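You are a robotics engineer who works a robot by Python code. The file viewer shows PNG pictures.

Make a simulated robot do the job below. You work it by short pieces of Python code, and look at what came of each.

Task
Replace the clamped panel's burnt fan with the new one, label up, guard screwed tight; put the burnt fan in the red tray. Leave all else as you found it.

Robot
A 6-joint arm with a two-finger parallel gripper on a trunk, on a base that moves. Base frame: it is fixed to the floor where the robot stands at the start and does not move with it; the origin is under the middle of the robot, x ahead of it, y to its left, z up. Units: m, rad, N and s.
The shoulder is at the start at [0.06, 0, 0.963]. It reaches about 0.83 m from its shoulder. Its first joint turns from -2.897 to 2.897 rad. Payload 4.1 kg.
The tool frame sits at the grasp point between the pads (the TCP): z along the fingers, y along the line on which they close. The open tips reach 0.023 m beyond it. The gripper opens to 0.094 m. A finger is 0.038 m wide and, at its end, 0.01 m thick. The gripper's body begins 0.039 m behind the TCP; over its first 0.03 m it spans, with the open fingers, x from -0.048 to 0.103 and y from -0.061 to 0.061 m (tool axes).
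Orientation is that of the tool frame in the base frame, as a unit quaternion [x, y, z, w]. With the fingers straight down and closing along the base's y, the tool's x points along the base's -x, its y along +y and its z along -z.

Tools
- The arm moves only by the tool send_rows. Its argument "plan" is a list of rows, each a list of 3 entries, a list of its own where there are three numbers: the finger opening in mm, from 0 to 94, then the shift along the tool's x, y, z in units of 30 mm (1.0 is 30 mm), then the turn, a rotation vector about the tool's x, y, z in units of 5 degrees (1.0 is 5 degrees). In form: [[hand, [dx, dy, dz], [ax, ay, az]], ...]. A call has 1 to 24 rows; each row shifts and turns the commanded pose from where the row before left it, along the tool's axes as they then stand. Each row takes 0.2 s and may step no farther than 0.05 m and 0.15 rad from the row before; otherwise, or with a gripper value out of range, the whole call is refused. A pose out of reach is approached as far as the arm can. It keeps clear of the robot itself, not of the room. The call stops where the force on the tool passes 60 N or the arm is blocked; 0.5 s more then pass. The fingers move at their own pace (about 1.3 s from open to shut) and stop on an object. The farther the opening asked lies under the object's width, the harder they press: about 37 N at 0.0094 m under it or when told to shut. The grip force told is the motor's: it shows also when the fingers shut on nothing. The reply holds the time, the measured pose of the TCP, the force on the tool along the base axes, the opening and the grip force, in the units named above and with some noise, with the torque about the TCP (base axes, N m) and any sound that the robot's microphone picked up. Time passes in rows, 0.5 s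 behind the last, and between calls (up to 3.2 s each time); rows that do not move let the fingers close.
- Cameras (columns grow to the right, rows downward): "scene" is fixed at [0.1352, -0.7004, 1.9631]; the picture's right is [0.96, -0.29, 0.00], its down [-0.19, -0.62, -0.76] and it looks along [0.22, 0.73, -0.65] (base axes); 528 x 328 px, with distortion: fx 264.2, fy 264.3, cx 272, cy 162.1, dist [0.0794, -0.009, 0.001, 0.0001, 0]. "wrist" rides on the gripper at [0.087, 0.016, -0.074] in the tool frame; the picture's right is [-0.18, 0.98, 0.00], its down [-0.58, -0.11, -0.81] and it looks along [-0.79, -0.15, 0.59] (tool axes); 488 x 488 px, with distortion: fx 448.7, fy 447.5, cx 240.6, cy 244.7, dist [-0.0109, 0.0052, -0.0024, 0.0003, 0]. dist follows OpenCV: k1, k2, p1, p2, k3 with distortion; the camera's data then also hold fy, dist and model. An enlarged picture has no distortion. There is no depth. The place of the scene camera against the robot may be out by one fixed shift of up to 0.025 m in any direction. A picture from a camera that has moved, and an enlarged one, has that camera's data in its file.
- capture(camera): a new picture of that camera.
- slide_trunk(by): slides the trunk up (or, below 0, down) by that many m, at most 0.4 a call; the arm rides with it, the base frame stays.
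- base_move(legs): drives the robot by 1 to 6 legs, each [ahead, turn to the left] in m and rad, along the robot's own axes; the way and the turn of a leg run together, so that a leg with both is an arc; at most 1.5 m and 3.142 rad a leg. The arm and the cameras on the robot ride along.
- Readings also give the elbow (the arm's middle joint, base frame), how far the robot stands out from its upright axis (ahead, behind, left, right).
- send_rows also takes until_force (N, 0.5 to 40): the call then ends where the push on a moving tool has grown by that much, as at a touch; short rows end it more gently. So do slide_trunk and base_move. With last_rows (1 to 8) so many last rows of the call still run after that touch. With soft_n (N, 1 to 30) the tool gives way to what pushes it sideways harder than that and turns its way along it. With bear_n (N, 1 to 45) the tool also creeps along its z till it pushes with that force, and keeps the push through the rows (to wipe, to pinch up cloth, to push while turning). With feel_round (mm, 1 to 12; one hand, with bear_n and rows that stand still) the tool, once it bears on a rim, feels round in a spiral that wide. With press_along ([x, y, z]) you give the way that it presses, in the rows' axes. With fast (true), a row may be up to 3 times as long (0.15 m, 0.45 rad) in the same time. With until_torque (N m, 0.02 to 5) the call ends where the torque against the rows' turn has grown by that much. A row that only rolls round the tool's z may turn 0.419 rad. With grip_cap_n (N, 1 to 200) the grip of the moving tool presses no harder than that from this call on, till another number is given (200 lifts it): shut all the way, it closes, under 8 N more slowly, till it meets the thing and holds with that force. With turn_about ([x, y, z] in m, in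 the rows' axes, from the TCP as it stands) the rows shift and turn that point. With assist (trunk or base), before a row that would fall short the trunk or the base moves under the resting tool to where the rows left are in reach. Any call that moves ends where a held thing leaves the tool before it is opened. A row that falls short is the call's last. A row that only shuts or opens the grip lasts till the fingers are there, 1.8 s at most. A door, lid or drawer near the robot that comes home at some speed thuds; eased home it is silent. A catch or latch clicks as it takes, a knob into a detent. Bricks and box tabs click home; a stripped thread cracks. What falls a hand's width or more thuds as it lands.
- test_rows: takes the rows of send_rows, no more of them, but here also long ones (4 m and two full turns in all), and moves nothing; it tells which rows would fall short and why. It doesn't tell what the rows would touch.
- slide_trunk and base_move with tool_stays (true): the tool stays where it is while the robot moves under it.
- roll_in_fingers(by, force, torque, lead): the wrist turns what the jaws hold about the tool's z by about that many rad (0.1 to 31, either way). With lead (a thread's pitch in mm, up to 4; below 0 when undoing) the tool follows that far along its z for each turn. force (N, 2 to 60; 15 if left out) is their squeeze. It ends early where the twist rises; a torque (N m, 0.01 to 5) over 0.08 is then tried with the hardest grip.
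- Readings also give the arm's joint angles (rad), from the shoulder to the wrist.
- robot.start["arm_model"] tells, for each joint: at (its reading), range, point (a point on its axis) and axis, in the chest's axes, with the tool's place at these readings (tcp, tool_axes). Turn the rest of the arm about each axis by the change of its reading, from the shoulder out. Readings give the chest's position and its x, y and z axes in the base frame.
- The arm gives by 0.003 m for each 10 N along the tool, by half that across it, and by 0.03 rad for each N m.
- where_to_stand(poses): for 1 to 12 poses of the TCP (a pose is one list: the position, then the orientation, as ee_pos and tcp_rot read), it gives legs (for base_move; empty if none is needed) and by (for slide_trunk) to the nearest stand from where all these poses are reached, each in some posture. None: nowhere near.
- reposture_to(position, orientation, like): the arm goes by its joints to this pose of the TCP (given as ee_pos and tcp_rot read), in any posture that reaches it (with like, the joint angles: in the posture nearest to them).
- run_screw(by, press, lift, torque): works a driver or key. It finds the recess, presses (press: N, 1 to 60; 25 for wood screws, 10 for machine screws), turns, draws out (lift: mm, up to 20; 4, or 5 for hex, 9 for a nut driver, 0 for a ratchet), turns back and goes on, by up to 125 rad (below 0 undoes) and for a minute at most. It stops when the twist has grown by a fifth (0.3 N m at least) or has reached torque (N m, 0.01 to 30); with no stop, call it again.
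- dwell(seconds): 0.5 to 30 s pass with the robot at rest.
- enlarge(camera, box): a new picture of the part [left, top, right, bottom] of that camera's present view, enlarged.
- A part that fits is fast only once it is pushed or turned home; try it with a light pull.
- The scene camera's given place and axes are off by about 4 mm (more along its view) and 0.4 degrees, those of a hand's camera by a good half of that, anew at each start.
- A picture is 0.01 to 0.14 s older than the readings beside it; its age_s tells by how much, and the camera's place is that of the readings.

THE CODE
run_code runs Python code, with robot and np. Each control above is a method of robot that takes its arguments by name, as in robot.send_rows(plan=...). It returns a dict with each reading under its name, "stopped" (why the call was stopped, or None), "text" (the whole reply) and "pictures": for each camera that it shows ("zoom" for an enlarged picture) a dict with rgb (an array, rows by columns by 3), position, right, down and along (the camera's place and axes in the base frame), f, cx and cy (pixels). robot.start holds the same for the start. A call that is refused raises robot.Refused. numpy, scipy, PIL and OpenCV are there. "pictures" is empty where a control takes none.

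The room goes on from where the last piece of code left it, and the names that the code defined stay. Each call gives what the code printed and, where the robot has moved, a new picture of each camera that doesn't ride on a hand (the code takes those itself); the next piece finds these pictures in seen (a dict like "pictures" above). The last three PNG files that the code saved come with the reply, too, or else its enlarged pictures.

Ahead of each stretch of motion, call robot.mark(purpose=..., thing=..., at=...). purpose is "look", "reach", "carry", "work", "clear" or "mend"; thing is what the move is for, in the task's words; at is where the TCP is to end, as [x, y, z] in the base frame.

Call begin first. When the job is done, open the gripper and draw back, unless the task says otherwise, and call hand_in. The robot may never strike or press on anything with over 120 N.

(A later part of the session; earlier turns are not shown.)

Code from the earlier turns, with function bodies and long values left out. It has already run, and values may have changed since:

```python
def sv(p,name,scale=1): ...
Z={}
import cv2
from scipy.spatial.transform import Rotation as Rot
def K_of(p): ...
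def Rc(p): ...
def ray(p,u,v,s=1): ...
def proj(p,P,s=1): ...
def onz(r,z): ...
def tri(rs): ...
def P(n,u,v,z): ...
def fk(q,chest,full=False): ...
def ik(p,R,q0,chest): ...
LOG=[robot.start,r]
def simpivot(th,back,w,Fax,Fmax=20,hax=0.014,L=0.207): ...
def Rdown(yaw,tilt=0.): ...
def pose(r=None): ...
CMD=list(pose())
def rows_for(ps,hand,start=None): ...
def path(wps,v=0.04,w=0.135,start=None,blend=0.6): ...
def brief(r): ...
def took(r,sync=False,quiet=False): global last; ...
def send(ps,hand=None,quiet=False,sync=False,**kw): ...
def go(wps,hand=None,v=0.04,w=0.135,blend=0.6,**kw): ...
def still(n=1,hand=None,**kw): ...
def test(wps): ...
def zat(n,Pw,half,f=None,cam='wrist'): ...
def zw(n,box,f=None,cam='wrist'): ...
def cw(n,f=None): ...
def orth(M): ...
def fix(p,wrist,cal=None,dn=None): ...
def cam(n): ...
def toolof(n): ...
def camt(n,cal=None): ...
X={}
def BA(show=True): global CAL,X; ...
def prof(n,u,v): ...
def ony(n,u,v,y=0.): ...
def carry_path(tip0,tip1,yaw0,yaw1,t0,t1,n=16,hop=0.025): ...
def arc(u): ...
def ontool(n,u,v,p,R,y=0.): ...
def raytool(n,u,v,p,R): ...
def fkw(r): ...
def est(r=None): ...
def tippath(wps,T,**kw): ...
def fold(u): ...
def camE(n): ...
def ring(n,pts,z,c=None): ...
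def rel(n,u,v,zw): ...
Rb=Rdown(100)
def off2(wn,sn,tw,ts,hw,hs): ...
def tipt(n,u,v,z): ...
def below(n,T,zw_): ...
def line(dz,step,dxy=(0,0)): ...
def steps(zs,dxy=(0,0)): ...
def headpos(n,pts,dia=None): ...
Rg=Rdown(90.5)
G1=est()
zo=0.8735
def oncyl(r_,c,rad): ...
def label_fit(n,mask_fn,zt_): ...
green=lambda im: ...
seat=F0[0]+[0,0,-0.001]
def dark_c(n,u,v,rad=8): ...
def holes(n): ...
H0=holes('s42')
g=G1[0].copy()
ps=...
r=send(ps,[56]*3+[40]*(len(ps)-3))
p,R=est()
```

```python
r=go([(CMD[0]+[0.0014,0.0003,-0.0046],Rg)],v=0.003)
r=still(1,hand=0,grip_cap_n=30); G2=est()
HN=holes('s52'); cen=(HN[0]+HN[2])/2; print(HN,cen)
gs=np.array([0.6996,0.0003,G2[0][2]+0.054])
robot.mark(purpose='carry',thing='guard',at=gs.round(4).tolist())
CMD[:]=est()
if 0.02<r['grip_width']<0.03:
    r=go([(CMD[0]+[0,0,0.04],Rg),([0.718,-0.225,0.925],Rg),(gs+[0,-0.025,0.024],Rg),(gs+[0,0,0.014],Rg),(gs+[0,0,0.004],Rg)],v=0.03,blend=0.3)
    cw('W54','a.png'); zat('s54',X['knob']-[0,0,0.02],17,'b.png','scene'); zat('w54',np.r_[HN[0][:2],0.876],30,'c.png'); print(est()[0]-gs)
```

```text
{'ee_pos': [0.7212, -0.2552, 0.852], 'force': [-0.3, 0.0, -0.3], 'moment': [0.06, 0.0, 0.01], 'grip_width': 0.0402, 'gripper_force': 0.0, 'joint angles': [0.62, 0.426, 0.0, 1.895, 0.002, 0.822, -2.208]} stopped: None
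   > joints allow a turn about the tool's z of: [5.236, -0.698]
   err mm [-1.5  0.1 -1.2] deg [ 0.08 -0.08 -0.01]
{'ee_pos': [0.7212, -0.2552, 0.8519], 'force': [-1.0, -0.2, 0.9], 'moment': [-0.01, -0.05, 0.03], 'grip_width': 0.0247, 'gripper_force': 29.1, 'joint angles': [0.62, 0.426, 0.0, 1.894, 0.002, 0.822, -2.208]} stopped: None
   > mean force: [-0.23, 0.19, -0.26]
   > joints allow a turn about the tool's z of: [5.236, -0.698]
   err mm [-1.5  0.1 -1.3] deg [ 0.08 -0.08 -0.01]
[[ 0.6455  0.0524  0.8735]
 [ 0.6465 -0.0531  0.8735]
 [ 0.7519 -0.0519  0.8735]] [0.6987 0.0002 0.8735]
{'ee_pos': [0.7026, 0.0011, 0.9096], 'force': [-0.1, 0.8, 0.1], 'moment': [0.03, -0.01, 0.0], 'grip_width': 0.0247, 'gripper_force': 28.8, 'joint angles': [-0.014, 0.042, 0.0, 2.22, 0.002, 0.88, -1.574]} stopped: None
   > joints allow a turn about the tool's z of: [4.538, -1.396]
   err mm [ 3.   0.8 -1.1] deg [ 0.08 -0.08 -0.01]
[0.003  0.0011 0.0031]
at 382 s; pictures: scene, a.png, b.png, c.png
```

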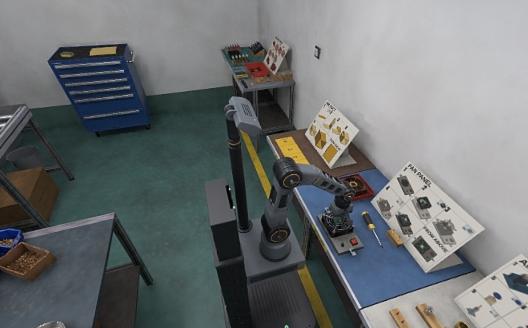

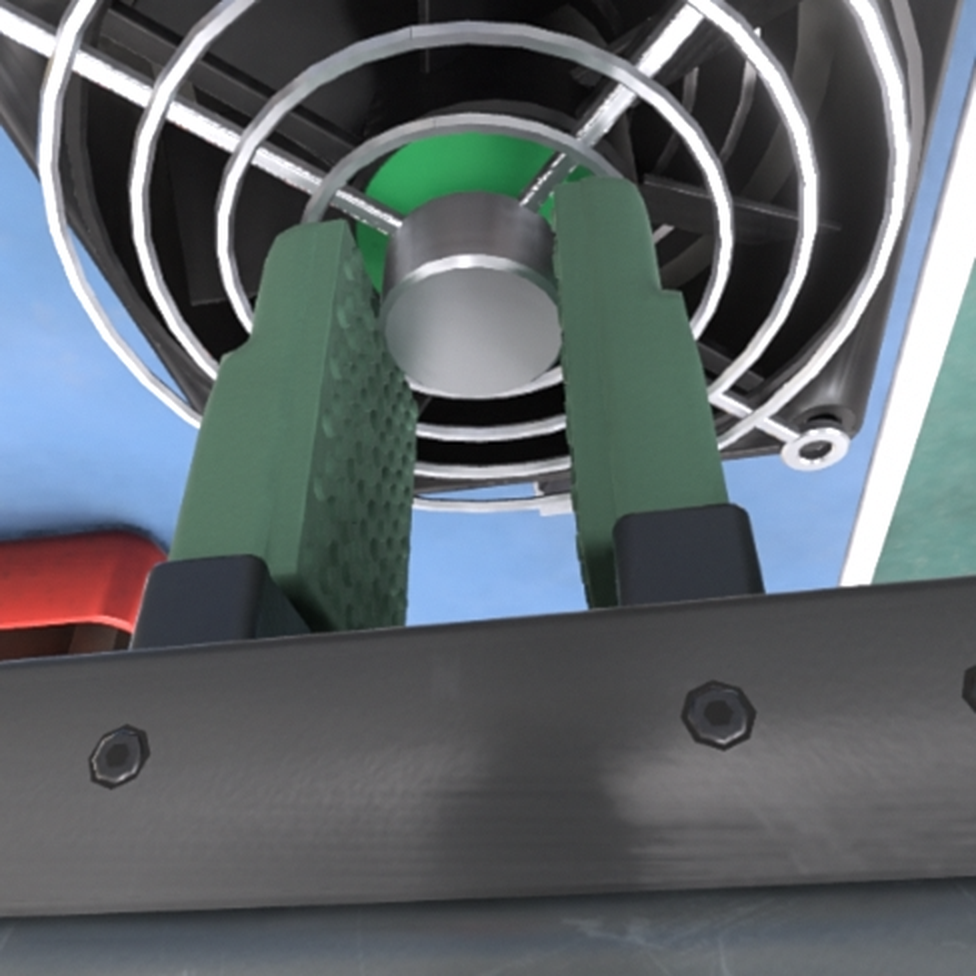

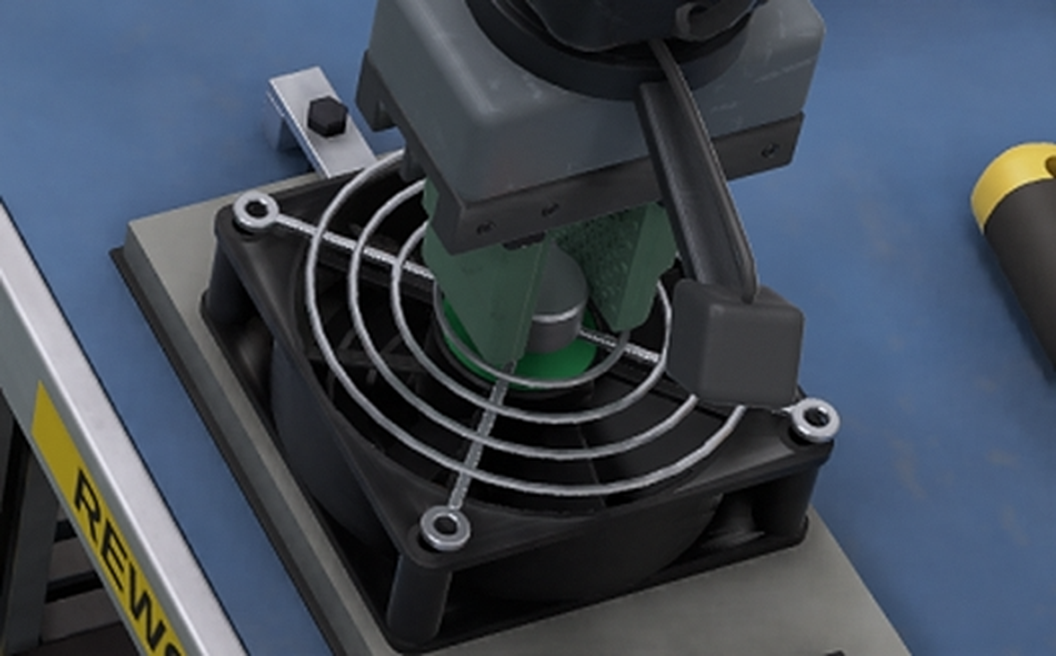

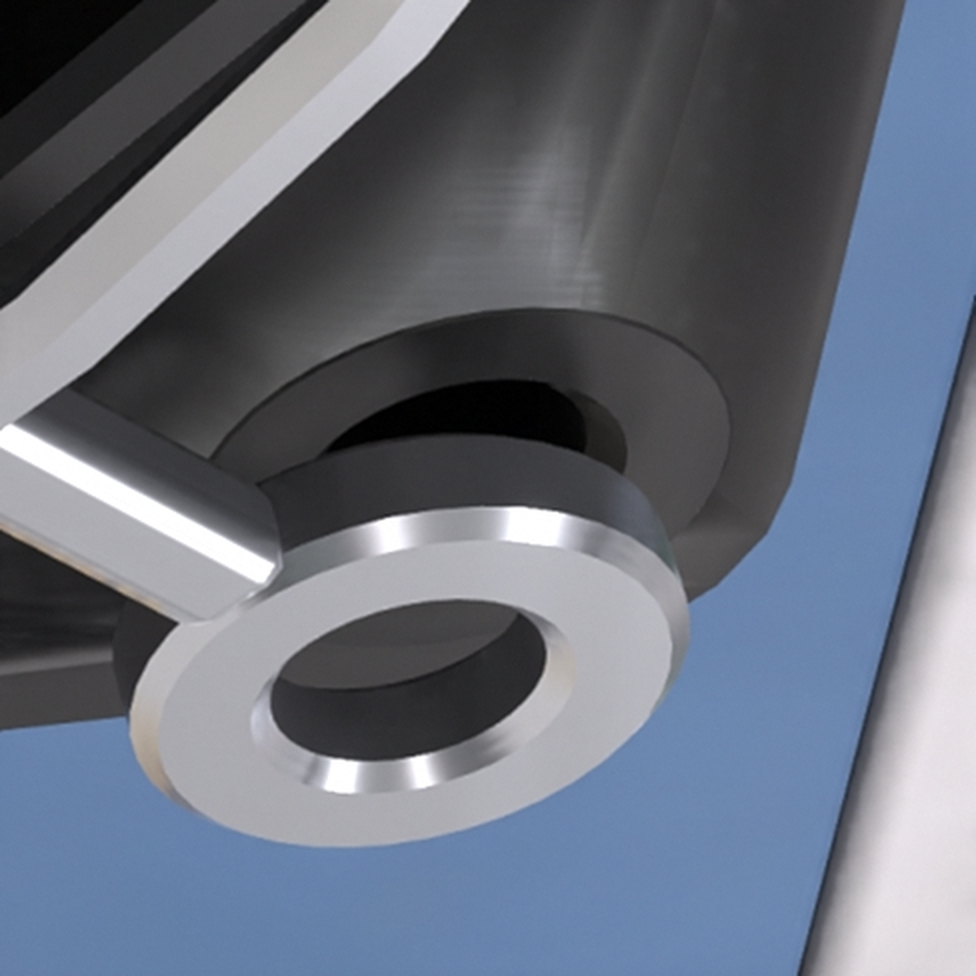

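```python
p,R=est(); zf_t=p[2]-zo
cb,db=ring('w54',[(215,456),(300,376),(420,323),(545,307),(660,331),(731,425),(700,510)],zf_t,camt('w54')); print(cb,db)
hb=proj(camt('w54'),np.r_[cb,zf_t],2)[0]; print(hb)
d=off2('w54','s54',(414,695),(255.3,209.3),hb,dark_c('s52',243.5,225))
for ze in (0.0055,0.006,0.0065):
    E=np.array([onz(ray(cam('s54'),*q,2),zo+ze) for q in [(255.3,209.3),(444.8,525.3),(815.3,417.8)]])
    ew=R@(onz(ray(camt('w54'),414,695,2),zf_t-ze)-np.r_[cb,zf_t])
    print(ze,((HN-E)[:,:2]*1000).round(2).tolist(),(-ew*1000).round(2))
```

```text
[-0.0511  0.0554] 0.011839243080581017
[459.4404 480.0524]
tip [0.6479 0.0522 0.8802] [0.65, 0.65] hole [0.6456 0.0525 0.8741] [0.55, 0.55] hole-tip mm [-2.28  0.33 -6.09]
0.0055 [[-2.46, 0.01], [-3.15, -0.17], [-3.2, -0.6]] [-2.11 -0.62 -5.5 ]
0.006 [[-2.22, 0.36], [-2.91, 0.13], [-2.91, -0.3]] [-2.29  0.05 -6.  ]
0.0065 [[-1.99, 0.72], [-2.68, 0.44], [-2.63, 0.01]] [-2.48  0.72 -6.5 ]
at 382 s; pictures: none, as the robot has not moved
```

```python
Rz=lambda a:Rot.from_euler('z',a,degrees=True).as_matrix()
r=go([(CMD[0]+[-0.0024,0.0,-0.002],Rz(-0.31)@CMD[1])])
zat('s55',X['knob']-[0,0,0.02],17,'b.png','scene'); zat('w55',np.r_[HN[0][:2],0.876],30,'c.png'); print(est()[0]-gs)
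```

```text
{'ee_pos': [0.7005, 0.0017, 0.9082], 'force': [0.0, 0.6, -1.2], 'moment': [0.02, 0.01, 0.0], 'grip_width': 0.0247, 'gripper_force': 29.0, 'joint angles': [-0.012, 0.04, 0.0, 2.231, 0.002, 0.871, -1.567]} stopped: None
   > joints allow a turn about the tool's z of: [4.538, -1.396]
   err mm [ 3.3  1.4 -0.5] deg [ 0.08 -0.08 -0.19]
[0.0008 0.0004 0.0007]
at 383 s; pictures: scene, b.png, c.png
```

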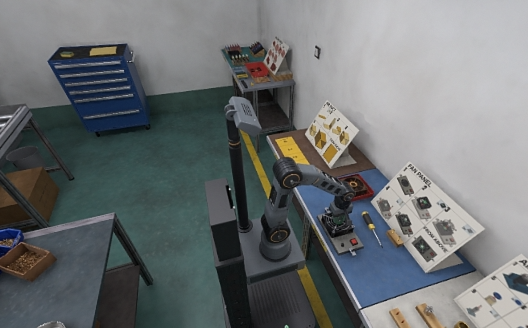

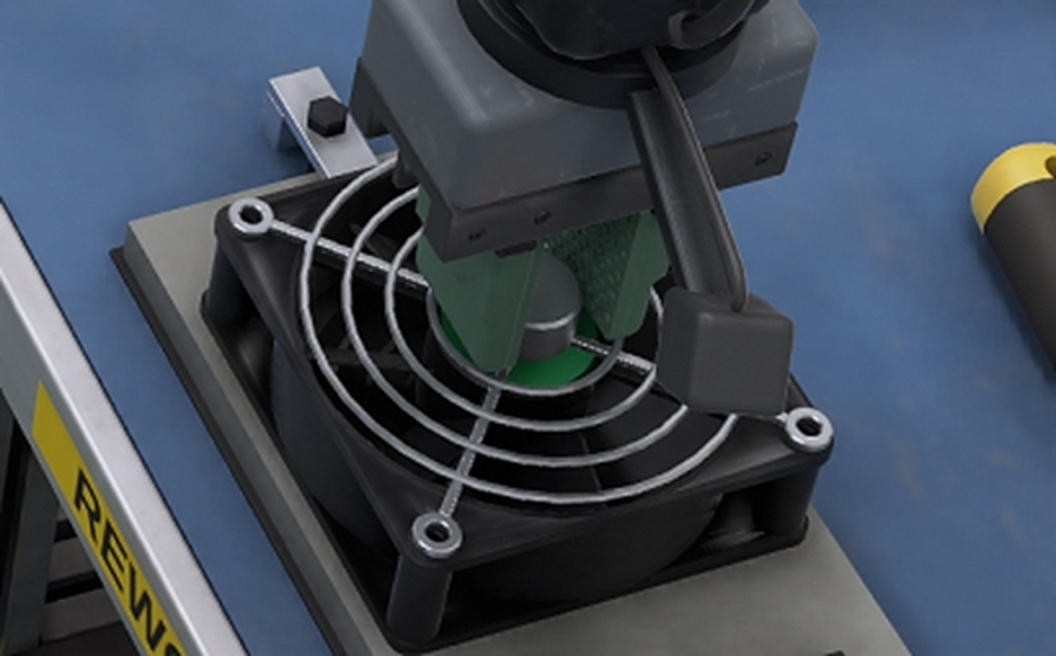

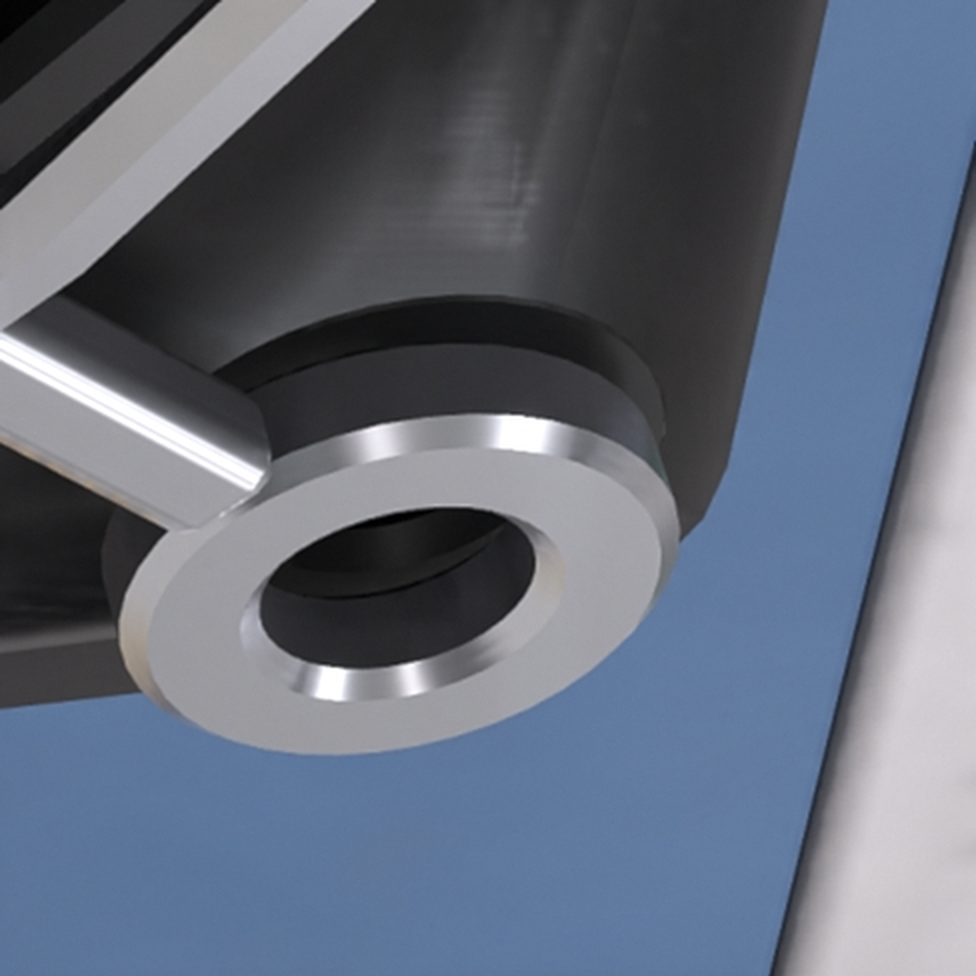

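```python
d=off2('w55','s55',(403,602),(250.3,216.3),(393,467),dark_c('s52',243.5,225))
for ze in (0.0035,0.004,0.0045):
    E=np.array([onz(ray(cam('s55'),*q,2),zo+ze) for q in [(250.3,216.3),(436.3,533.3),(807.8,427.5)]])
    print(ze,((HN-E)[:,:2]*1000).round(2).tolist())
```

```text
tip [0.6473 0.053  0.8768] [0.77, 0.77] hole [0.6465 0.0539 0.8724] [0.66, 0.66] hole-tip mm [-0.76  0.91 -4.45]
0.0035 [[-1.1, 0.35], [-0.95, 0.15], [-0.95, 0.29]]
0.004 [[-0.87, 0.7], [-0.72, 0.45], [-0.67, 0.59]]
0.0045 [[-0.64, 1.05], [-0.48, 0.75], [-0.39, 0.89]]
at 383 s; pictures: none, as the robot has not moved
```

```python
r=go([(CMD[0]+[-0.00055,0.0007,-0.0013],CMD[1])])
zat('s56',X['knob']-[0,0,0.02],17,'b.png','scene'); zat('w56',np.r_[HN[0][:2],0.876],30,'c.png'); print(est()[0]-gs, proj(cam('s56'),HN+[0,0,0.0029],2))
```

```text
{'ee_pos': [0.6981, 0.0031, 0.9067], 'force': [-0.7, -0.4, 0.3], 'moment': [0.0, -0.04, 0.01], 'grip_width': 0.0247, 'gripper_force': 29.0, 'joint angles': [-0.017, 0.037, 0.0, 2.238, 0.002, 0.867, -1.562]} stopped: None
   > joints allow a turn about the tool's z of: [4.538, -1.396]
   err mm [ 1.4  2.1 -0.7] deg [ 0.16  0.   -0.19]
[-0.0009  0.0021 -0.0002] [[245.6654 217.7241]
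 [432.2574 535.2171]
 [803.4642 428.9768]]
at 383 s; pictures: scene, b.png, c.png
```

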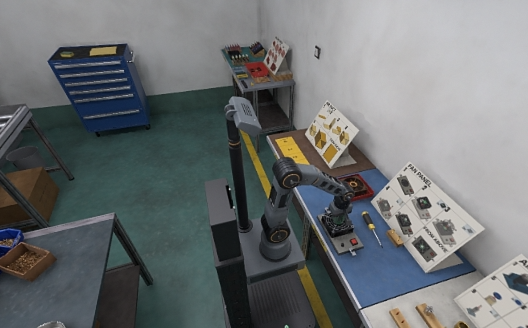

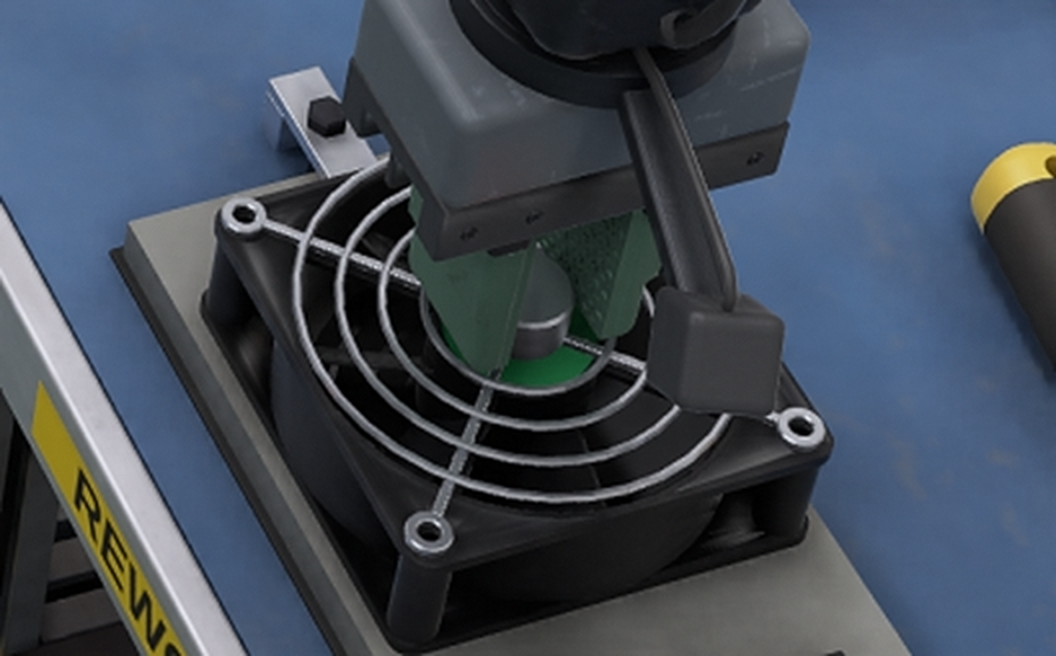

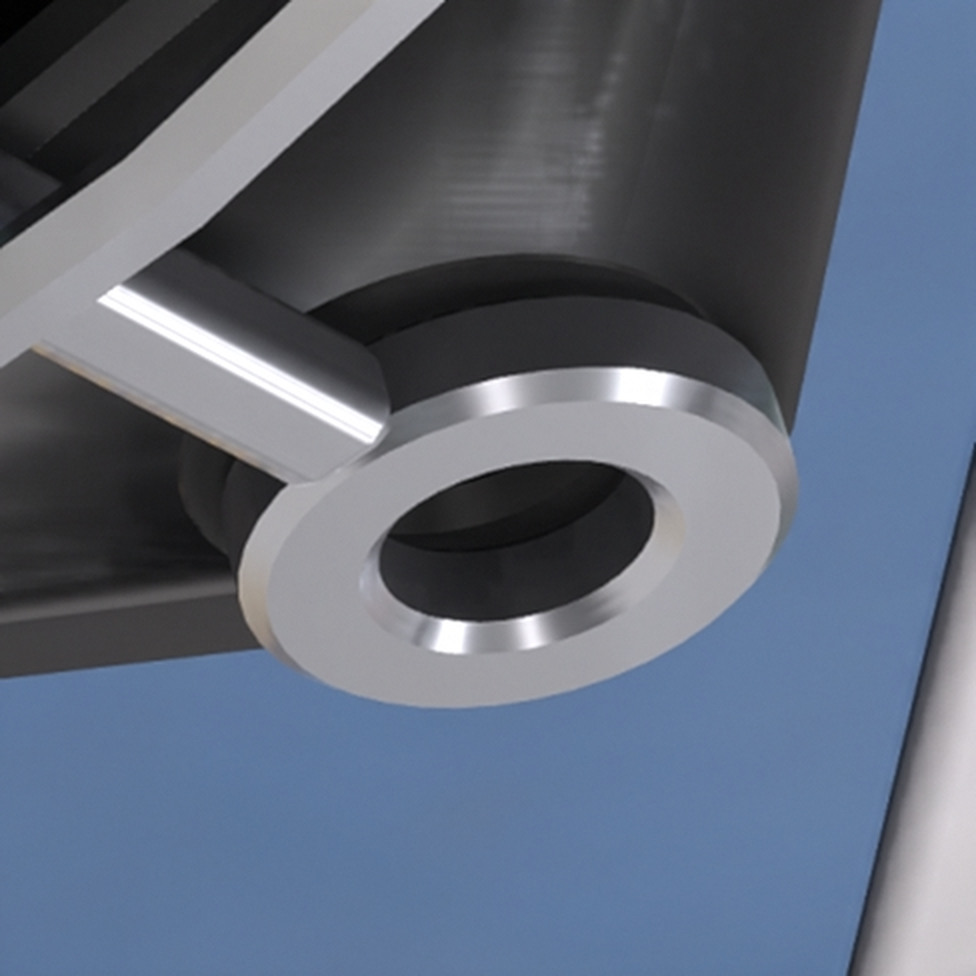

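```python
def eye_c(n,u,v,rad=15):
    im=np.asarray(Z[n]['rgb']).astype(np.float32).mean(2); ref=np.asarray(Z['s56']['rgb']).astype(np.float32).mean(2)
    up=lambda a:cv2.resize(a,None,fx=8,fy=8,interpolation=cv2.INTER_CUBIC)
    i,j=int(round(v/2)),int(round(u/2)); T=up(ref[i-10:i+11,j-11:j+12]); S=up(im[i-16:i+17,j-17:j+18])
    _,_,_,loc=cv2.minMaxLoc(cv2.matchTemplate(S,T,cv2.TM_CCOEFF_NORMED)); return u+(loc[0]/8-6)*2,v+(loc[1]/8-6)*2
def eyes(n,ze=0.0029): return np.array([onz(ray(cam(n),*eye_c(n,*q),2),zo+ze) for q in [(242.8,215),(428.6,532.6),(800.6,426.3)]])
print(((HN-eyes('s56'))[:,:2]*1000).round(2).tolist())
r=go([(CMD[0]+[0.00035,-0.00085,-0.0006],CMD[1])])
zat('s57',X['knob']-[0,0,0.02],17,'b.png','scene'); zat('w57',np.r_[HN[0][:2],0.876],30,'c.png'); print(est()[0]-gs,((HN-eyes('s57'))[:,:2]*1000).round(2).tolist())
```

```text
[[0.33, -1.06], [0.52, -0.98], [0.27, -0.95]]
{'ee_pos': [0.7008, 0.0029, 0.9062], 'force': [-0.8, 0.1, 0.2], 'moment': [-0.01, -0.04, -0.02], 'grip_width': 0.0247, 'gripper_force': 28.5, 'joint angles': [-0.014, 0.038, 0.0, 2.234, 0.002, 0.867, -1.566]} stopped: None
   > joints allow a turn about the tool's z of: [4.538, -1.396]
   err mm [ 3.8  2.8 -0.6] deg [ 0.16  0.   -0.19]
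[0.0005 0.0012 0.0005] [[0.69, 0.15], [0.89, 0.16], [0.69, 0.14]]
at 384 s; pictures: scene, b.png, c.png
```

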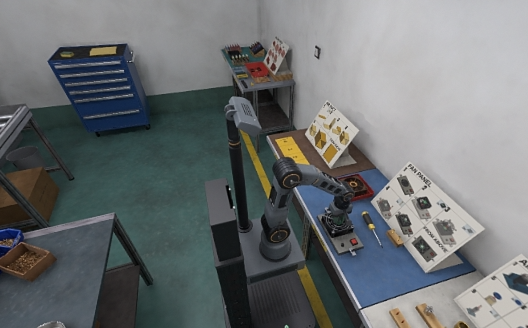

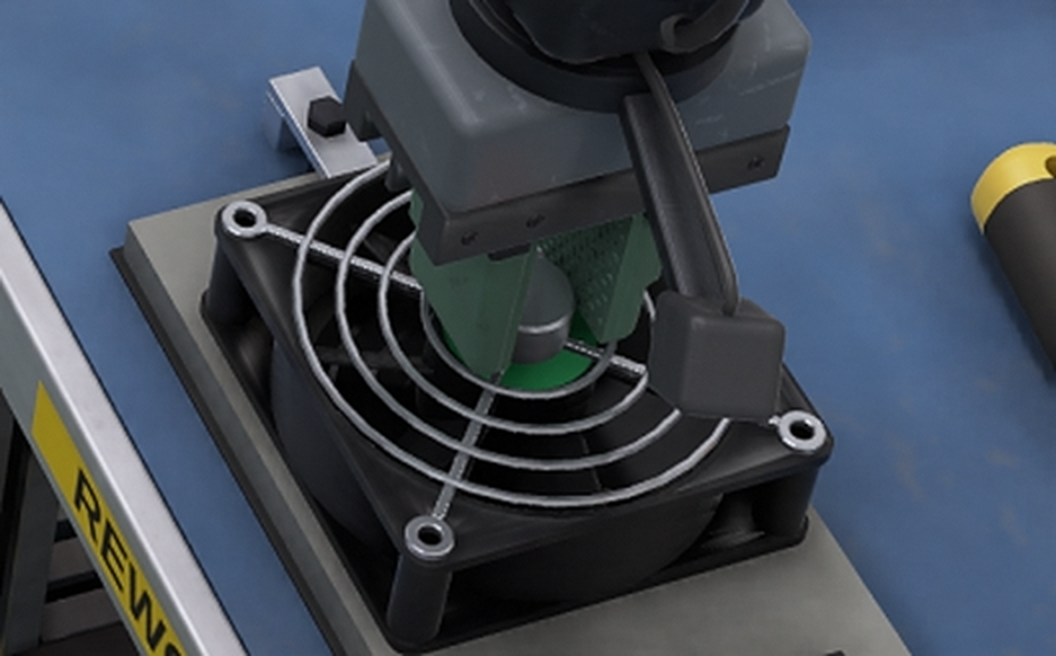

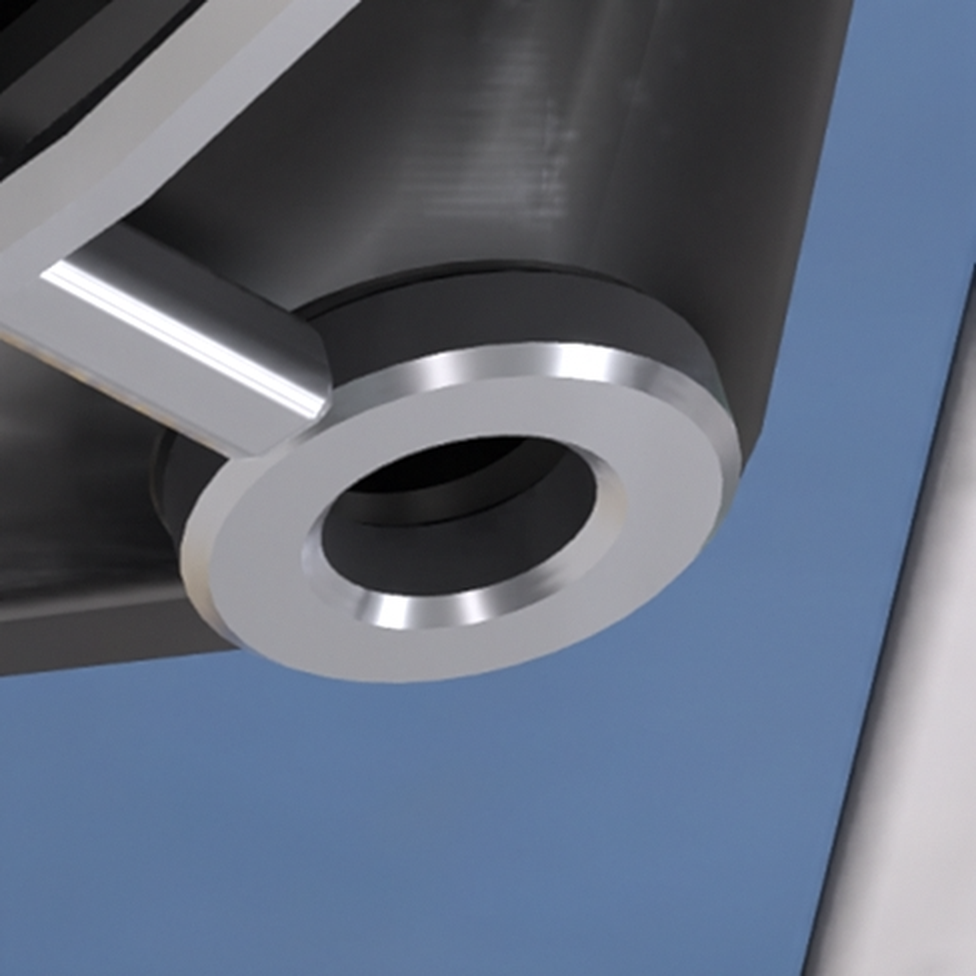

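```python
CMD[:]=est()
robot.mark(purpose='clear',thing='guard',at=(CMD[0]+[0,0,0.03]).round(4).tolist())
r=still(1,hand=38,quiet=True)
zat('w58',np.r_[HN[0][:2],0.876],30,'c.png')
g=np.array([0.9305,-0.1220,0.8925])
robot.mark(purpose='reach',thing='guard screw',at=g.round(4).tolist())
ps=path([(CMD[0]+[0,0,0.022],CMD[1]),([0.735,-0.018,0.94],Rdown(92)),(g+[-0.025,0.013,0.038],Rb),(g+[0,0,0.024],Rb),(g+[0,0,0.010],Rb)],v=0.035,blend=0.3)
r=send(ps,[38]*3+[19]*(len(ps)-3),grip_cap_n=200)
zat('w59',[0.9305,-0.122,0.876],60,'a.png'); zat('s59',X['knob']-[0,0,0.02],17,'b.png','scene'); print(est()[0],proj(camt('w59'),[[0,0,est()[0][2]-0.876]],2))
```

```text
{'ee_pos': [0.9293, -0.1243, 0.8989], 'force': [0.5, 0.0, 1.1], 'moment': [0.0, -0.01, 0.0], 'grip_width': 0.0185, 'gripper_force': 0.1, 'joint angles': [0.208, 0.775, 0.0, 1.154, -0.002, 1.215, -1.957]} stopped: None
   > joints allow a turn about the tool's z of: [4.887, -1.047]
   err mm [-1.2 -2.3 -3.6] deg [-0.01  0.16 -0.27]
[ 0.9297 -0.1233  0.8997] [[518.6307 461.2681]]
at 388 s; pictures: scene, c.png, a.png, b.png
```

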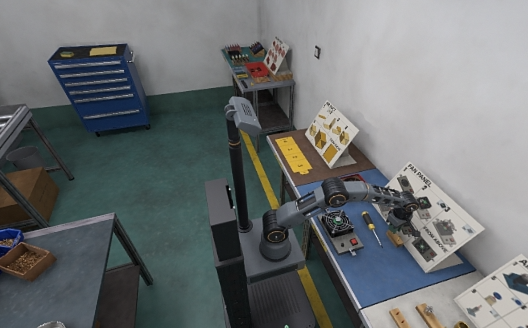

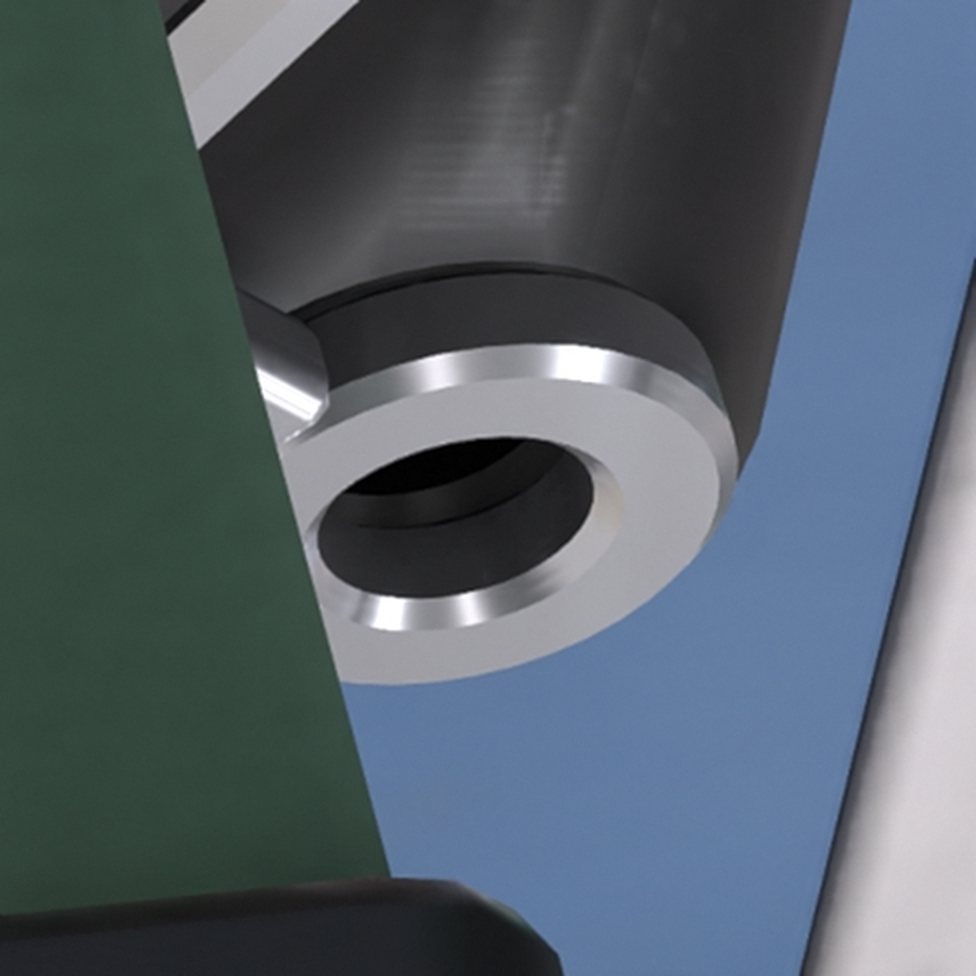

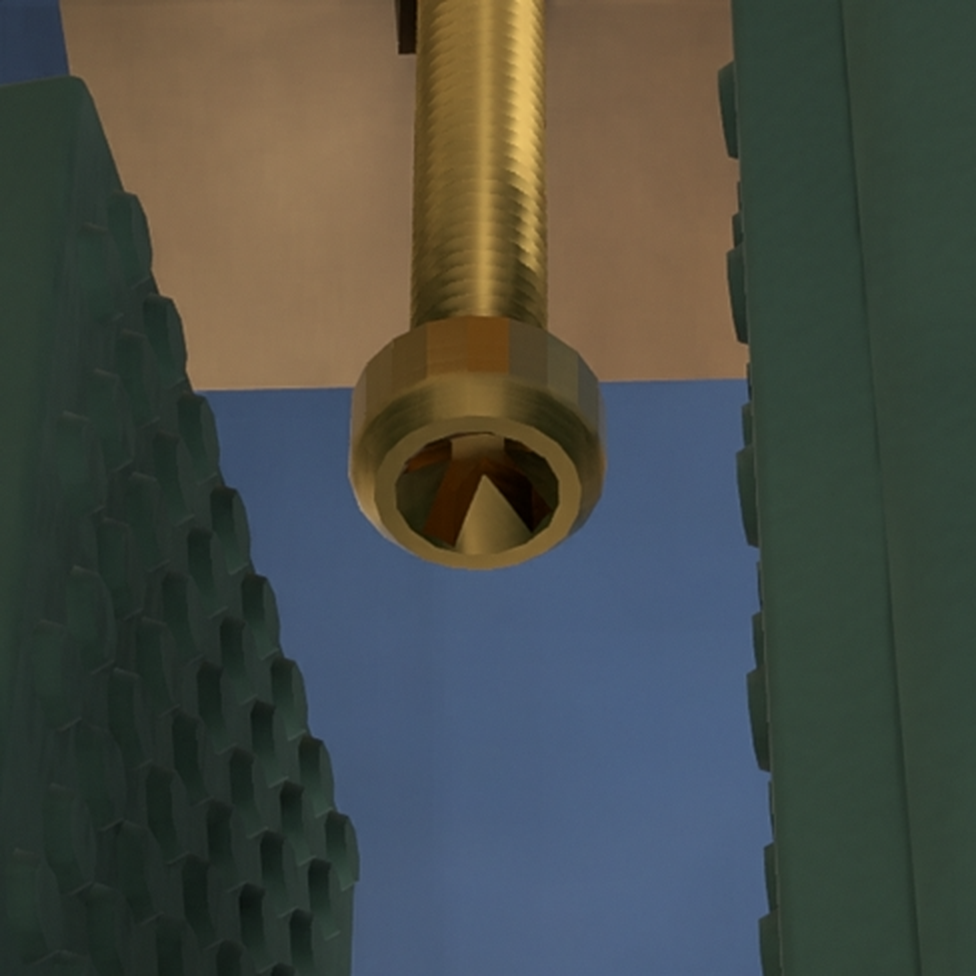

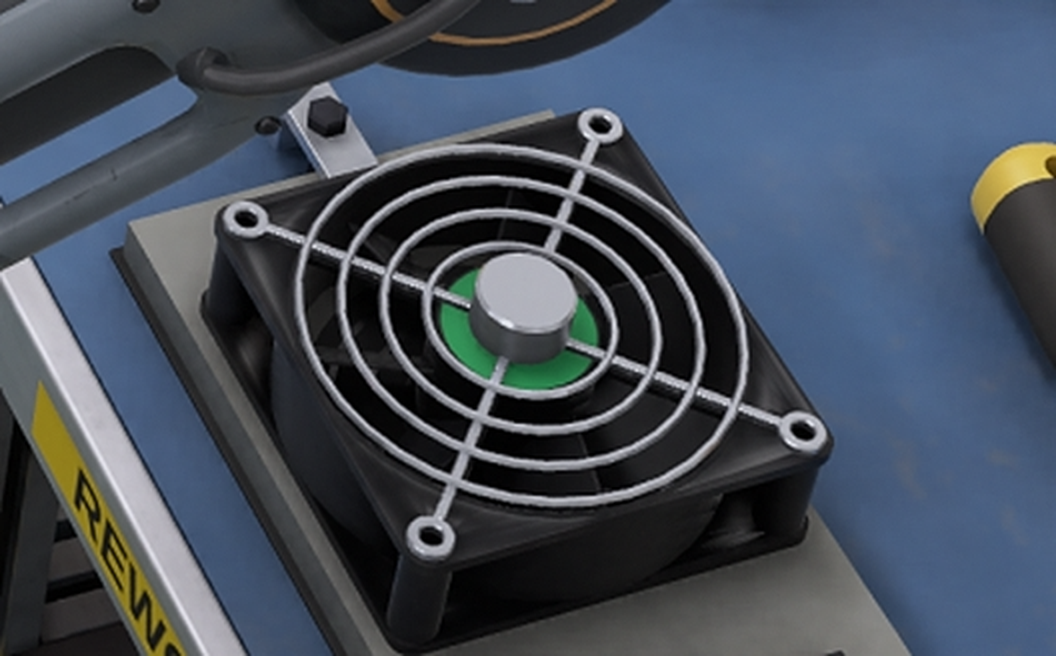

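```python
h=headpos('w59',[(375,493),(478,416),(581,493),(478,570)]); h2_=onz(ray(camt('w59'),478,494,2),est()[0][2]-0.876); print(h,h2_)
h=(h+h2_)/2; dl=Rb@(h-[0,0,0.0178]); print(dl)
r=go([(CMD[0]+dl*[0.85,0.85,1],Rb)],v=0.004,hand=16)
zw('w60',[180,110,300,230],'a.png'); print(proj(camt('w60'),[[0,0,0.0178]],2))
```

```text
[-0.002  -0.0018  0.0244] [-0.0012 -0.0017  0.0237]
[ 0.0015  0.0019 -0.0062]
{'ee_pos': [0.9301, -0.1222, 0.8945], 'force': [0.1, 0.4, -0.2], 'moment': [0.0, -0.01, 0.0], 'grip_width': 0.0156, 'gripper_force': 0.0, 'joint angles': [0.204, 0.784, 0.0, 1.157, -0.002, 1.204, -1.953]} stopped: None
   > joints allow a turn about the tool's z of: [4.887, -1.047]
   err mm [-1.6 -1.8 -1.8] deg [-0.01  0.16 -0.27]
[[471.6664 487.2308]]
at 389 s; pictures: scene, a.png
```

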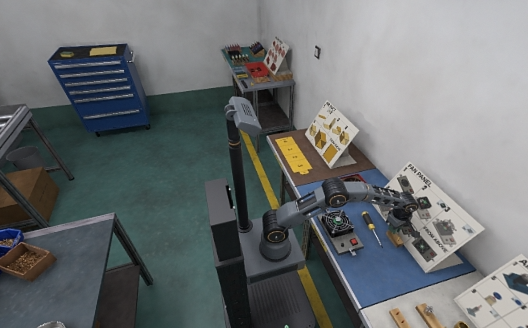

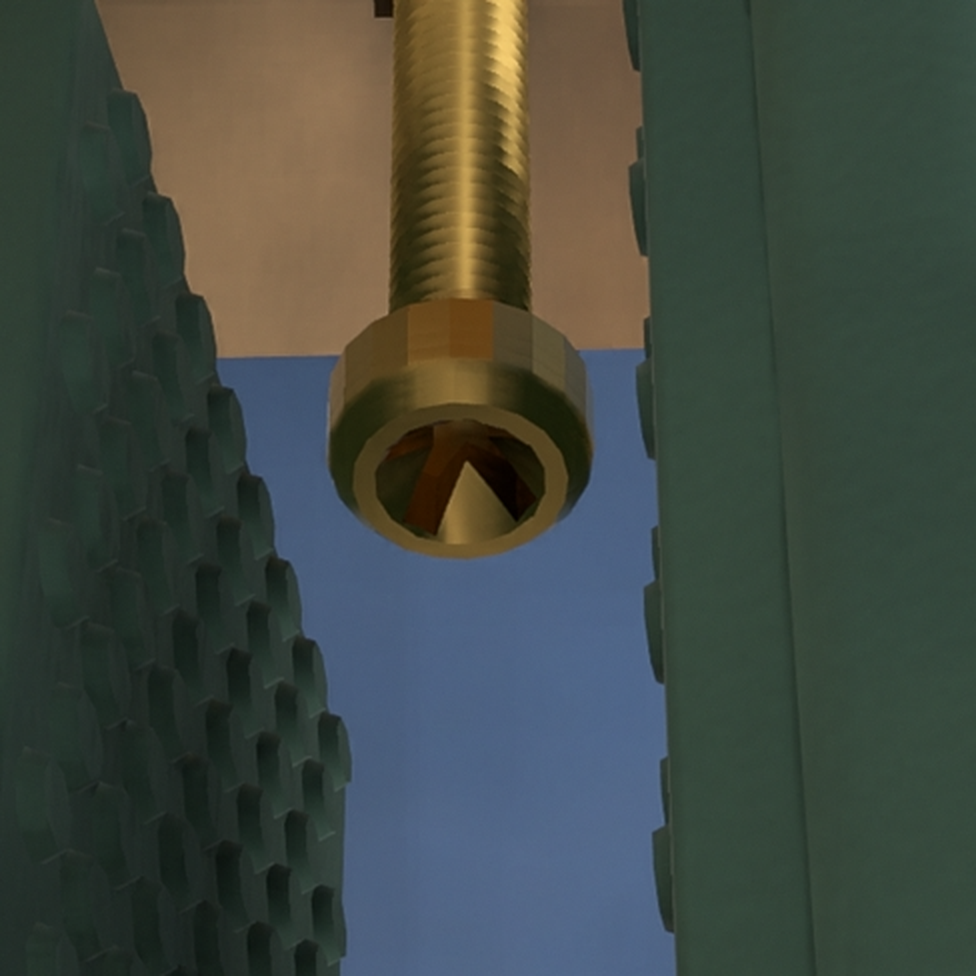

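```python
print(headpos('w60',[(353,482),(461,404),(568,482),(461,559)]))
r=still(1,hand=0)
EN=np.array([0.6463,0.0523,0.8763]); EF=np.array([0.7526,-0.0517,0.8763])
Ri=Rdown(122); hv=EN+[0,0,0.068+0.005]
robot.mark(purpose='carry',thing='guard screw',at=(EN+[0,0,0.027]).round(4).tolist())
CMD[0]=CMD[0]+[-0.001,-0.0015,-0.002]
if 0.006<r['grip_width']<0.01:
    r=go([(CMD[0]+[0,0,0.028],Rb)],v=0.008,until_force=10)
    if not r['stopped']:
        r=go([(CMD[0]+[-0.012,0.008,0.025],Rb),([0.80,-0.03,0.972],Rdown(110)),(hv+[0.02,-0.005,0.022],Ri),(hv+[0,0,0.008],Ri),(hv,Ri)],v=0.03,blend=0.3)
zw('w61',[150,20,330,200],'a.png'); zw('w61z',[200,20,280,100],'b.png'); zat('s61',EN+[0,0,0.01],6,'c.png','scene'); print(est()[0]-hv)
```

```text
[-0.0006 -0.0005  0.0187]
{'ee_pos': [0.9301, -0.1222, 0.8945], 'force': [-1.0, 0.1, -0.5], 'moment': [0.01, 0.02, 0.03], 'grip_width': 0.0078, 'gripper_force': 37.3, 'joint angles': [0.204, 0.784, 0.0, 1.157, -0.002, 1.204, -1.953]} stopped: None
   > mean force: [0.2, -0.08, -0.04]
   > joints allow a turn about the tool's z of: [4.887, -1.047]
   err mm [-1.6 -1.8 -1.8] deg [-0.01  0.16 -0.27]
{'ee_pos': [0.9302, -0.1207, 0.9221], 'force': [-0.6, 0.3, -0.2], 'moment': [0.01, 0.01, -0.04], 'grip_width': 0.0078, 'gripper_force': 37.2, 'joint angles': [0.202, 0.754, 0.0, 1.121, -0.002, 1.271, -1.951]} stopped: None
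   > joints allow a turn about the tool's z of: [4.887, -1.047]
   err mm [-0.5  1.2 -0.2] deg [-0.01  0.16 -0.27]
{'ee_pos': [0.6448, 0.0534, 0.9488], 'force': [0.5, -0.5, -0.4], 'moment': [0.02, 0.05, -0.03], 'grip_width': 0.0078, 'gripper_force': 36.8, 'joint angles': [-0.202, -0.187, 0.0, 2.328, -0.002, 1.002, -1.93]} stopped: None
   > joints allow a turn about the tool's z of: [4.887, -1.047]
   err mm [-1.5  1.1 -0.5] deg [-0.1   0.06 -0.05]
[-0.0004  0.0007 -0.0009]
at 394 s; pictures: scene, a.png, b.png, c.png
```

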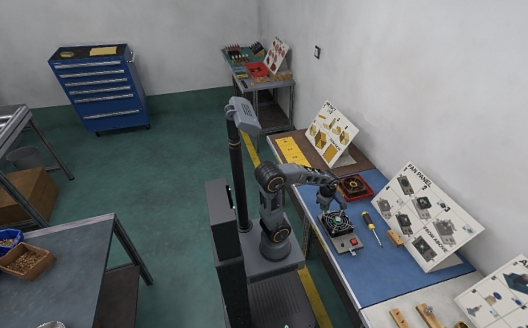

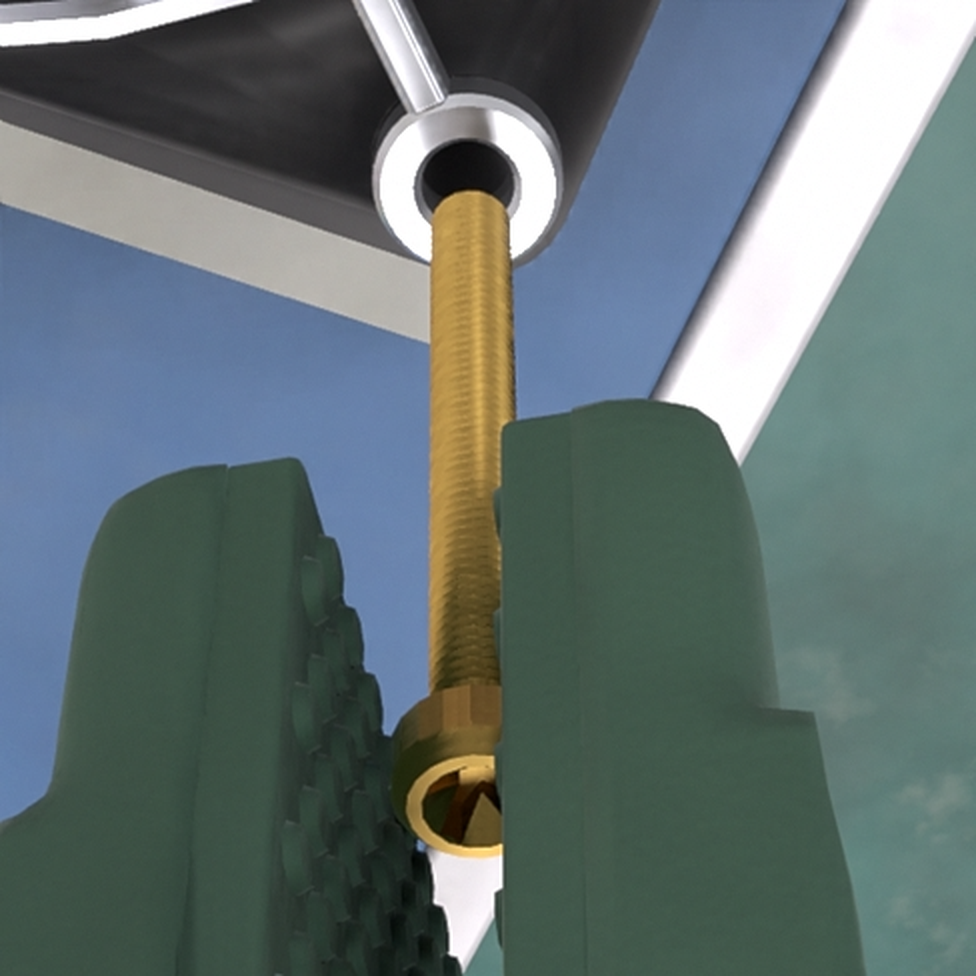

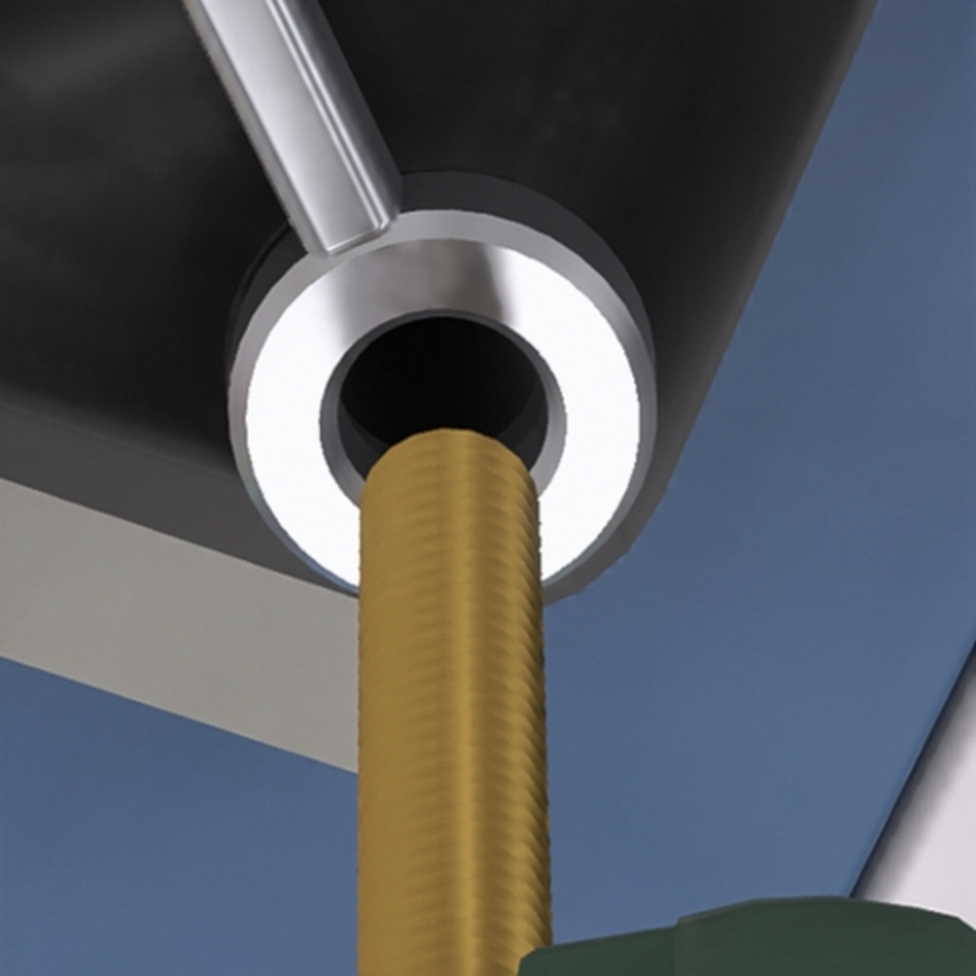

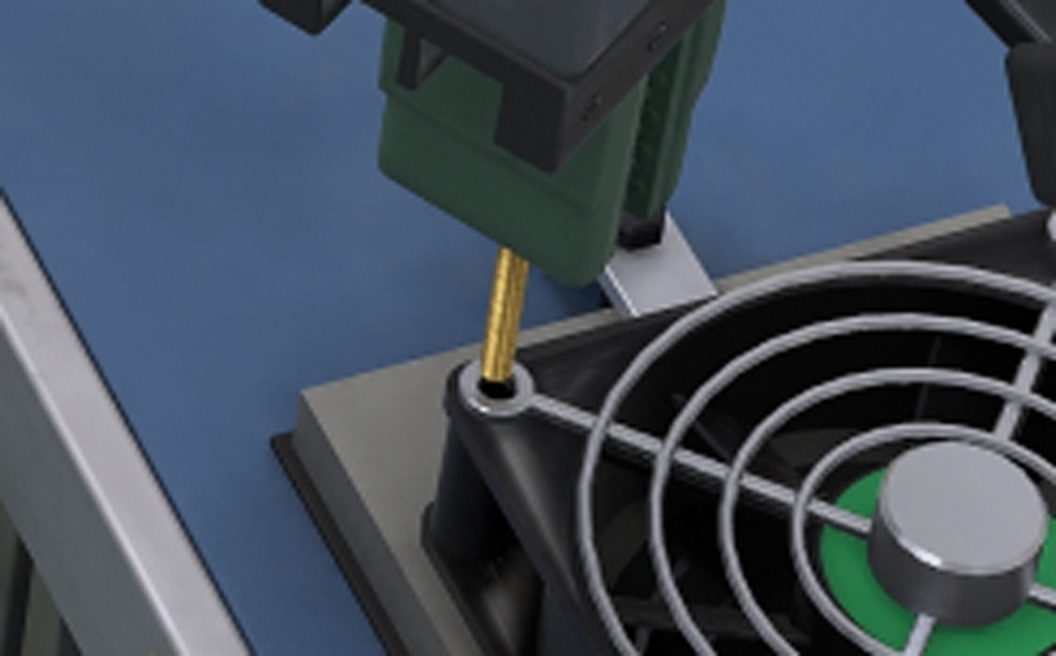

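```python
d=off2('w61z','s61',(450,507),(497.5,371),(443,421),(496.5,387))
ST=tipt('w61z',450,507,0.068); p,R=est(); d2=rel('w61z',443,421,0.8763)-R@ST; print(ST,d2*1000); dd=(d+d2)/2
z0=p[2]
r=send(steps([-0.0012]*8,dd[:2]),until_force=3.5)
zw('w62',[150,20,330,200],'a.png'); zat('s62',X['knob']-[0,0,0.02],17,'b.png','scene'); p,R=est(); print(p,p+R@ST)
```

```text
tip [0.6454 0.0528 0.8794] [0.16, 0.16] hole [0.6457 0.0526 0.8754] [0.15, 0.15] hole-tip mm [ 0.28 -0.13 -3.95]
[ 0.0015 -0.0002  0.068 ] [ 0.24   -0.056  -4.0551]
{'ee_pos': [0.6461, 0.0538, 0.9405], 'force': [0.6, -1.0, -1.0], 'moment': [-0.02, -0.03, -0.04], 'grip_width': 0.0078, 'gripper_force': 37.0, 'joint angles': [-0.204, -0.173, 0.0, 2.342, -0.002, 0.974, -1.929]} stopped: None
   > joints allow a turn about the tool's z of: [4.887, -1.047]
   err mm [-0.5  1.6  0.8] deg [-0.26  0.01 -0.05]
[0.6458 0.0535 0.9402] [0.6467 0.0523 0.8722]
at 396 s; pictures: scene, a.png, b.png
```

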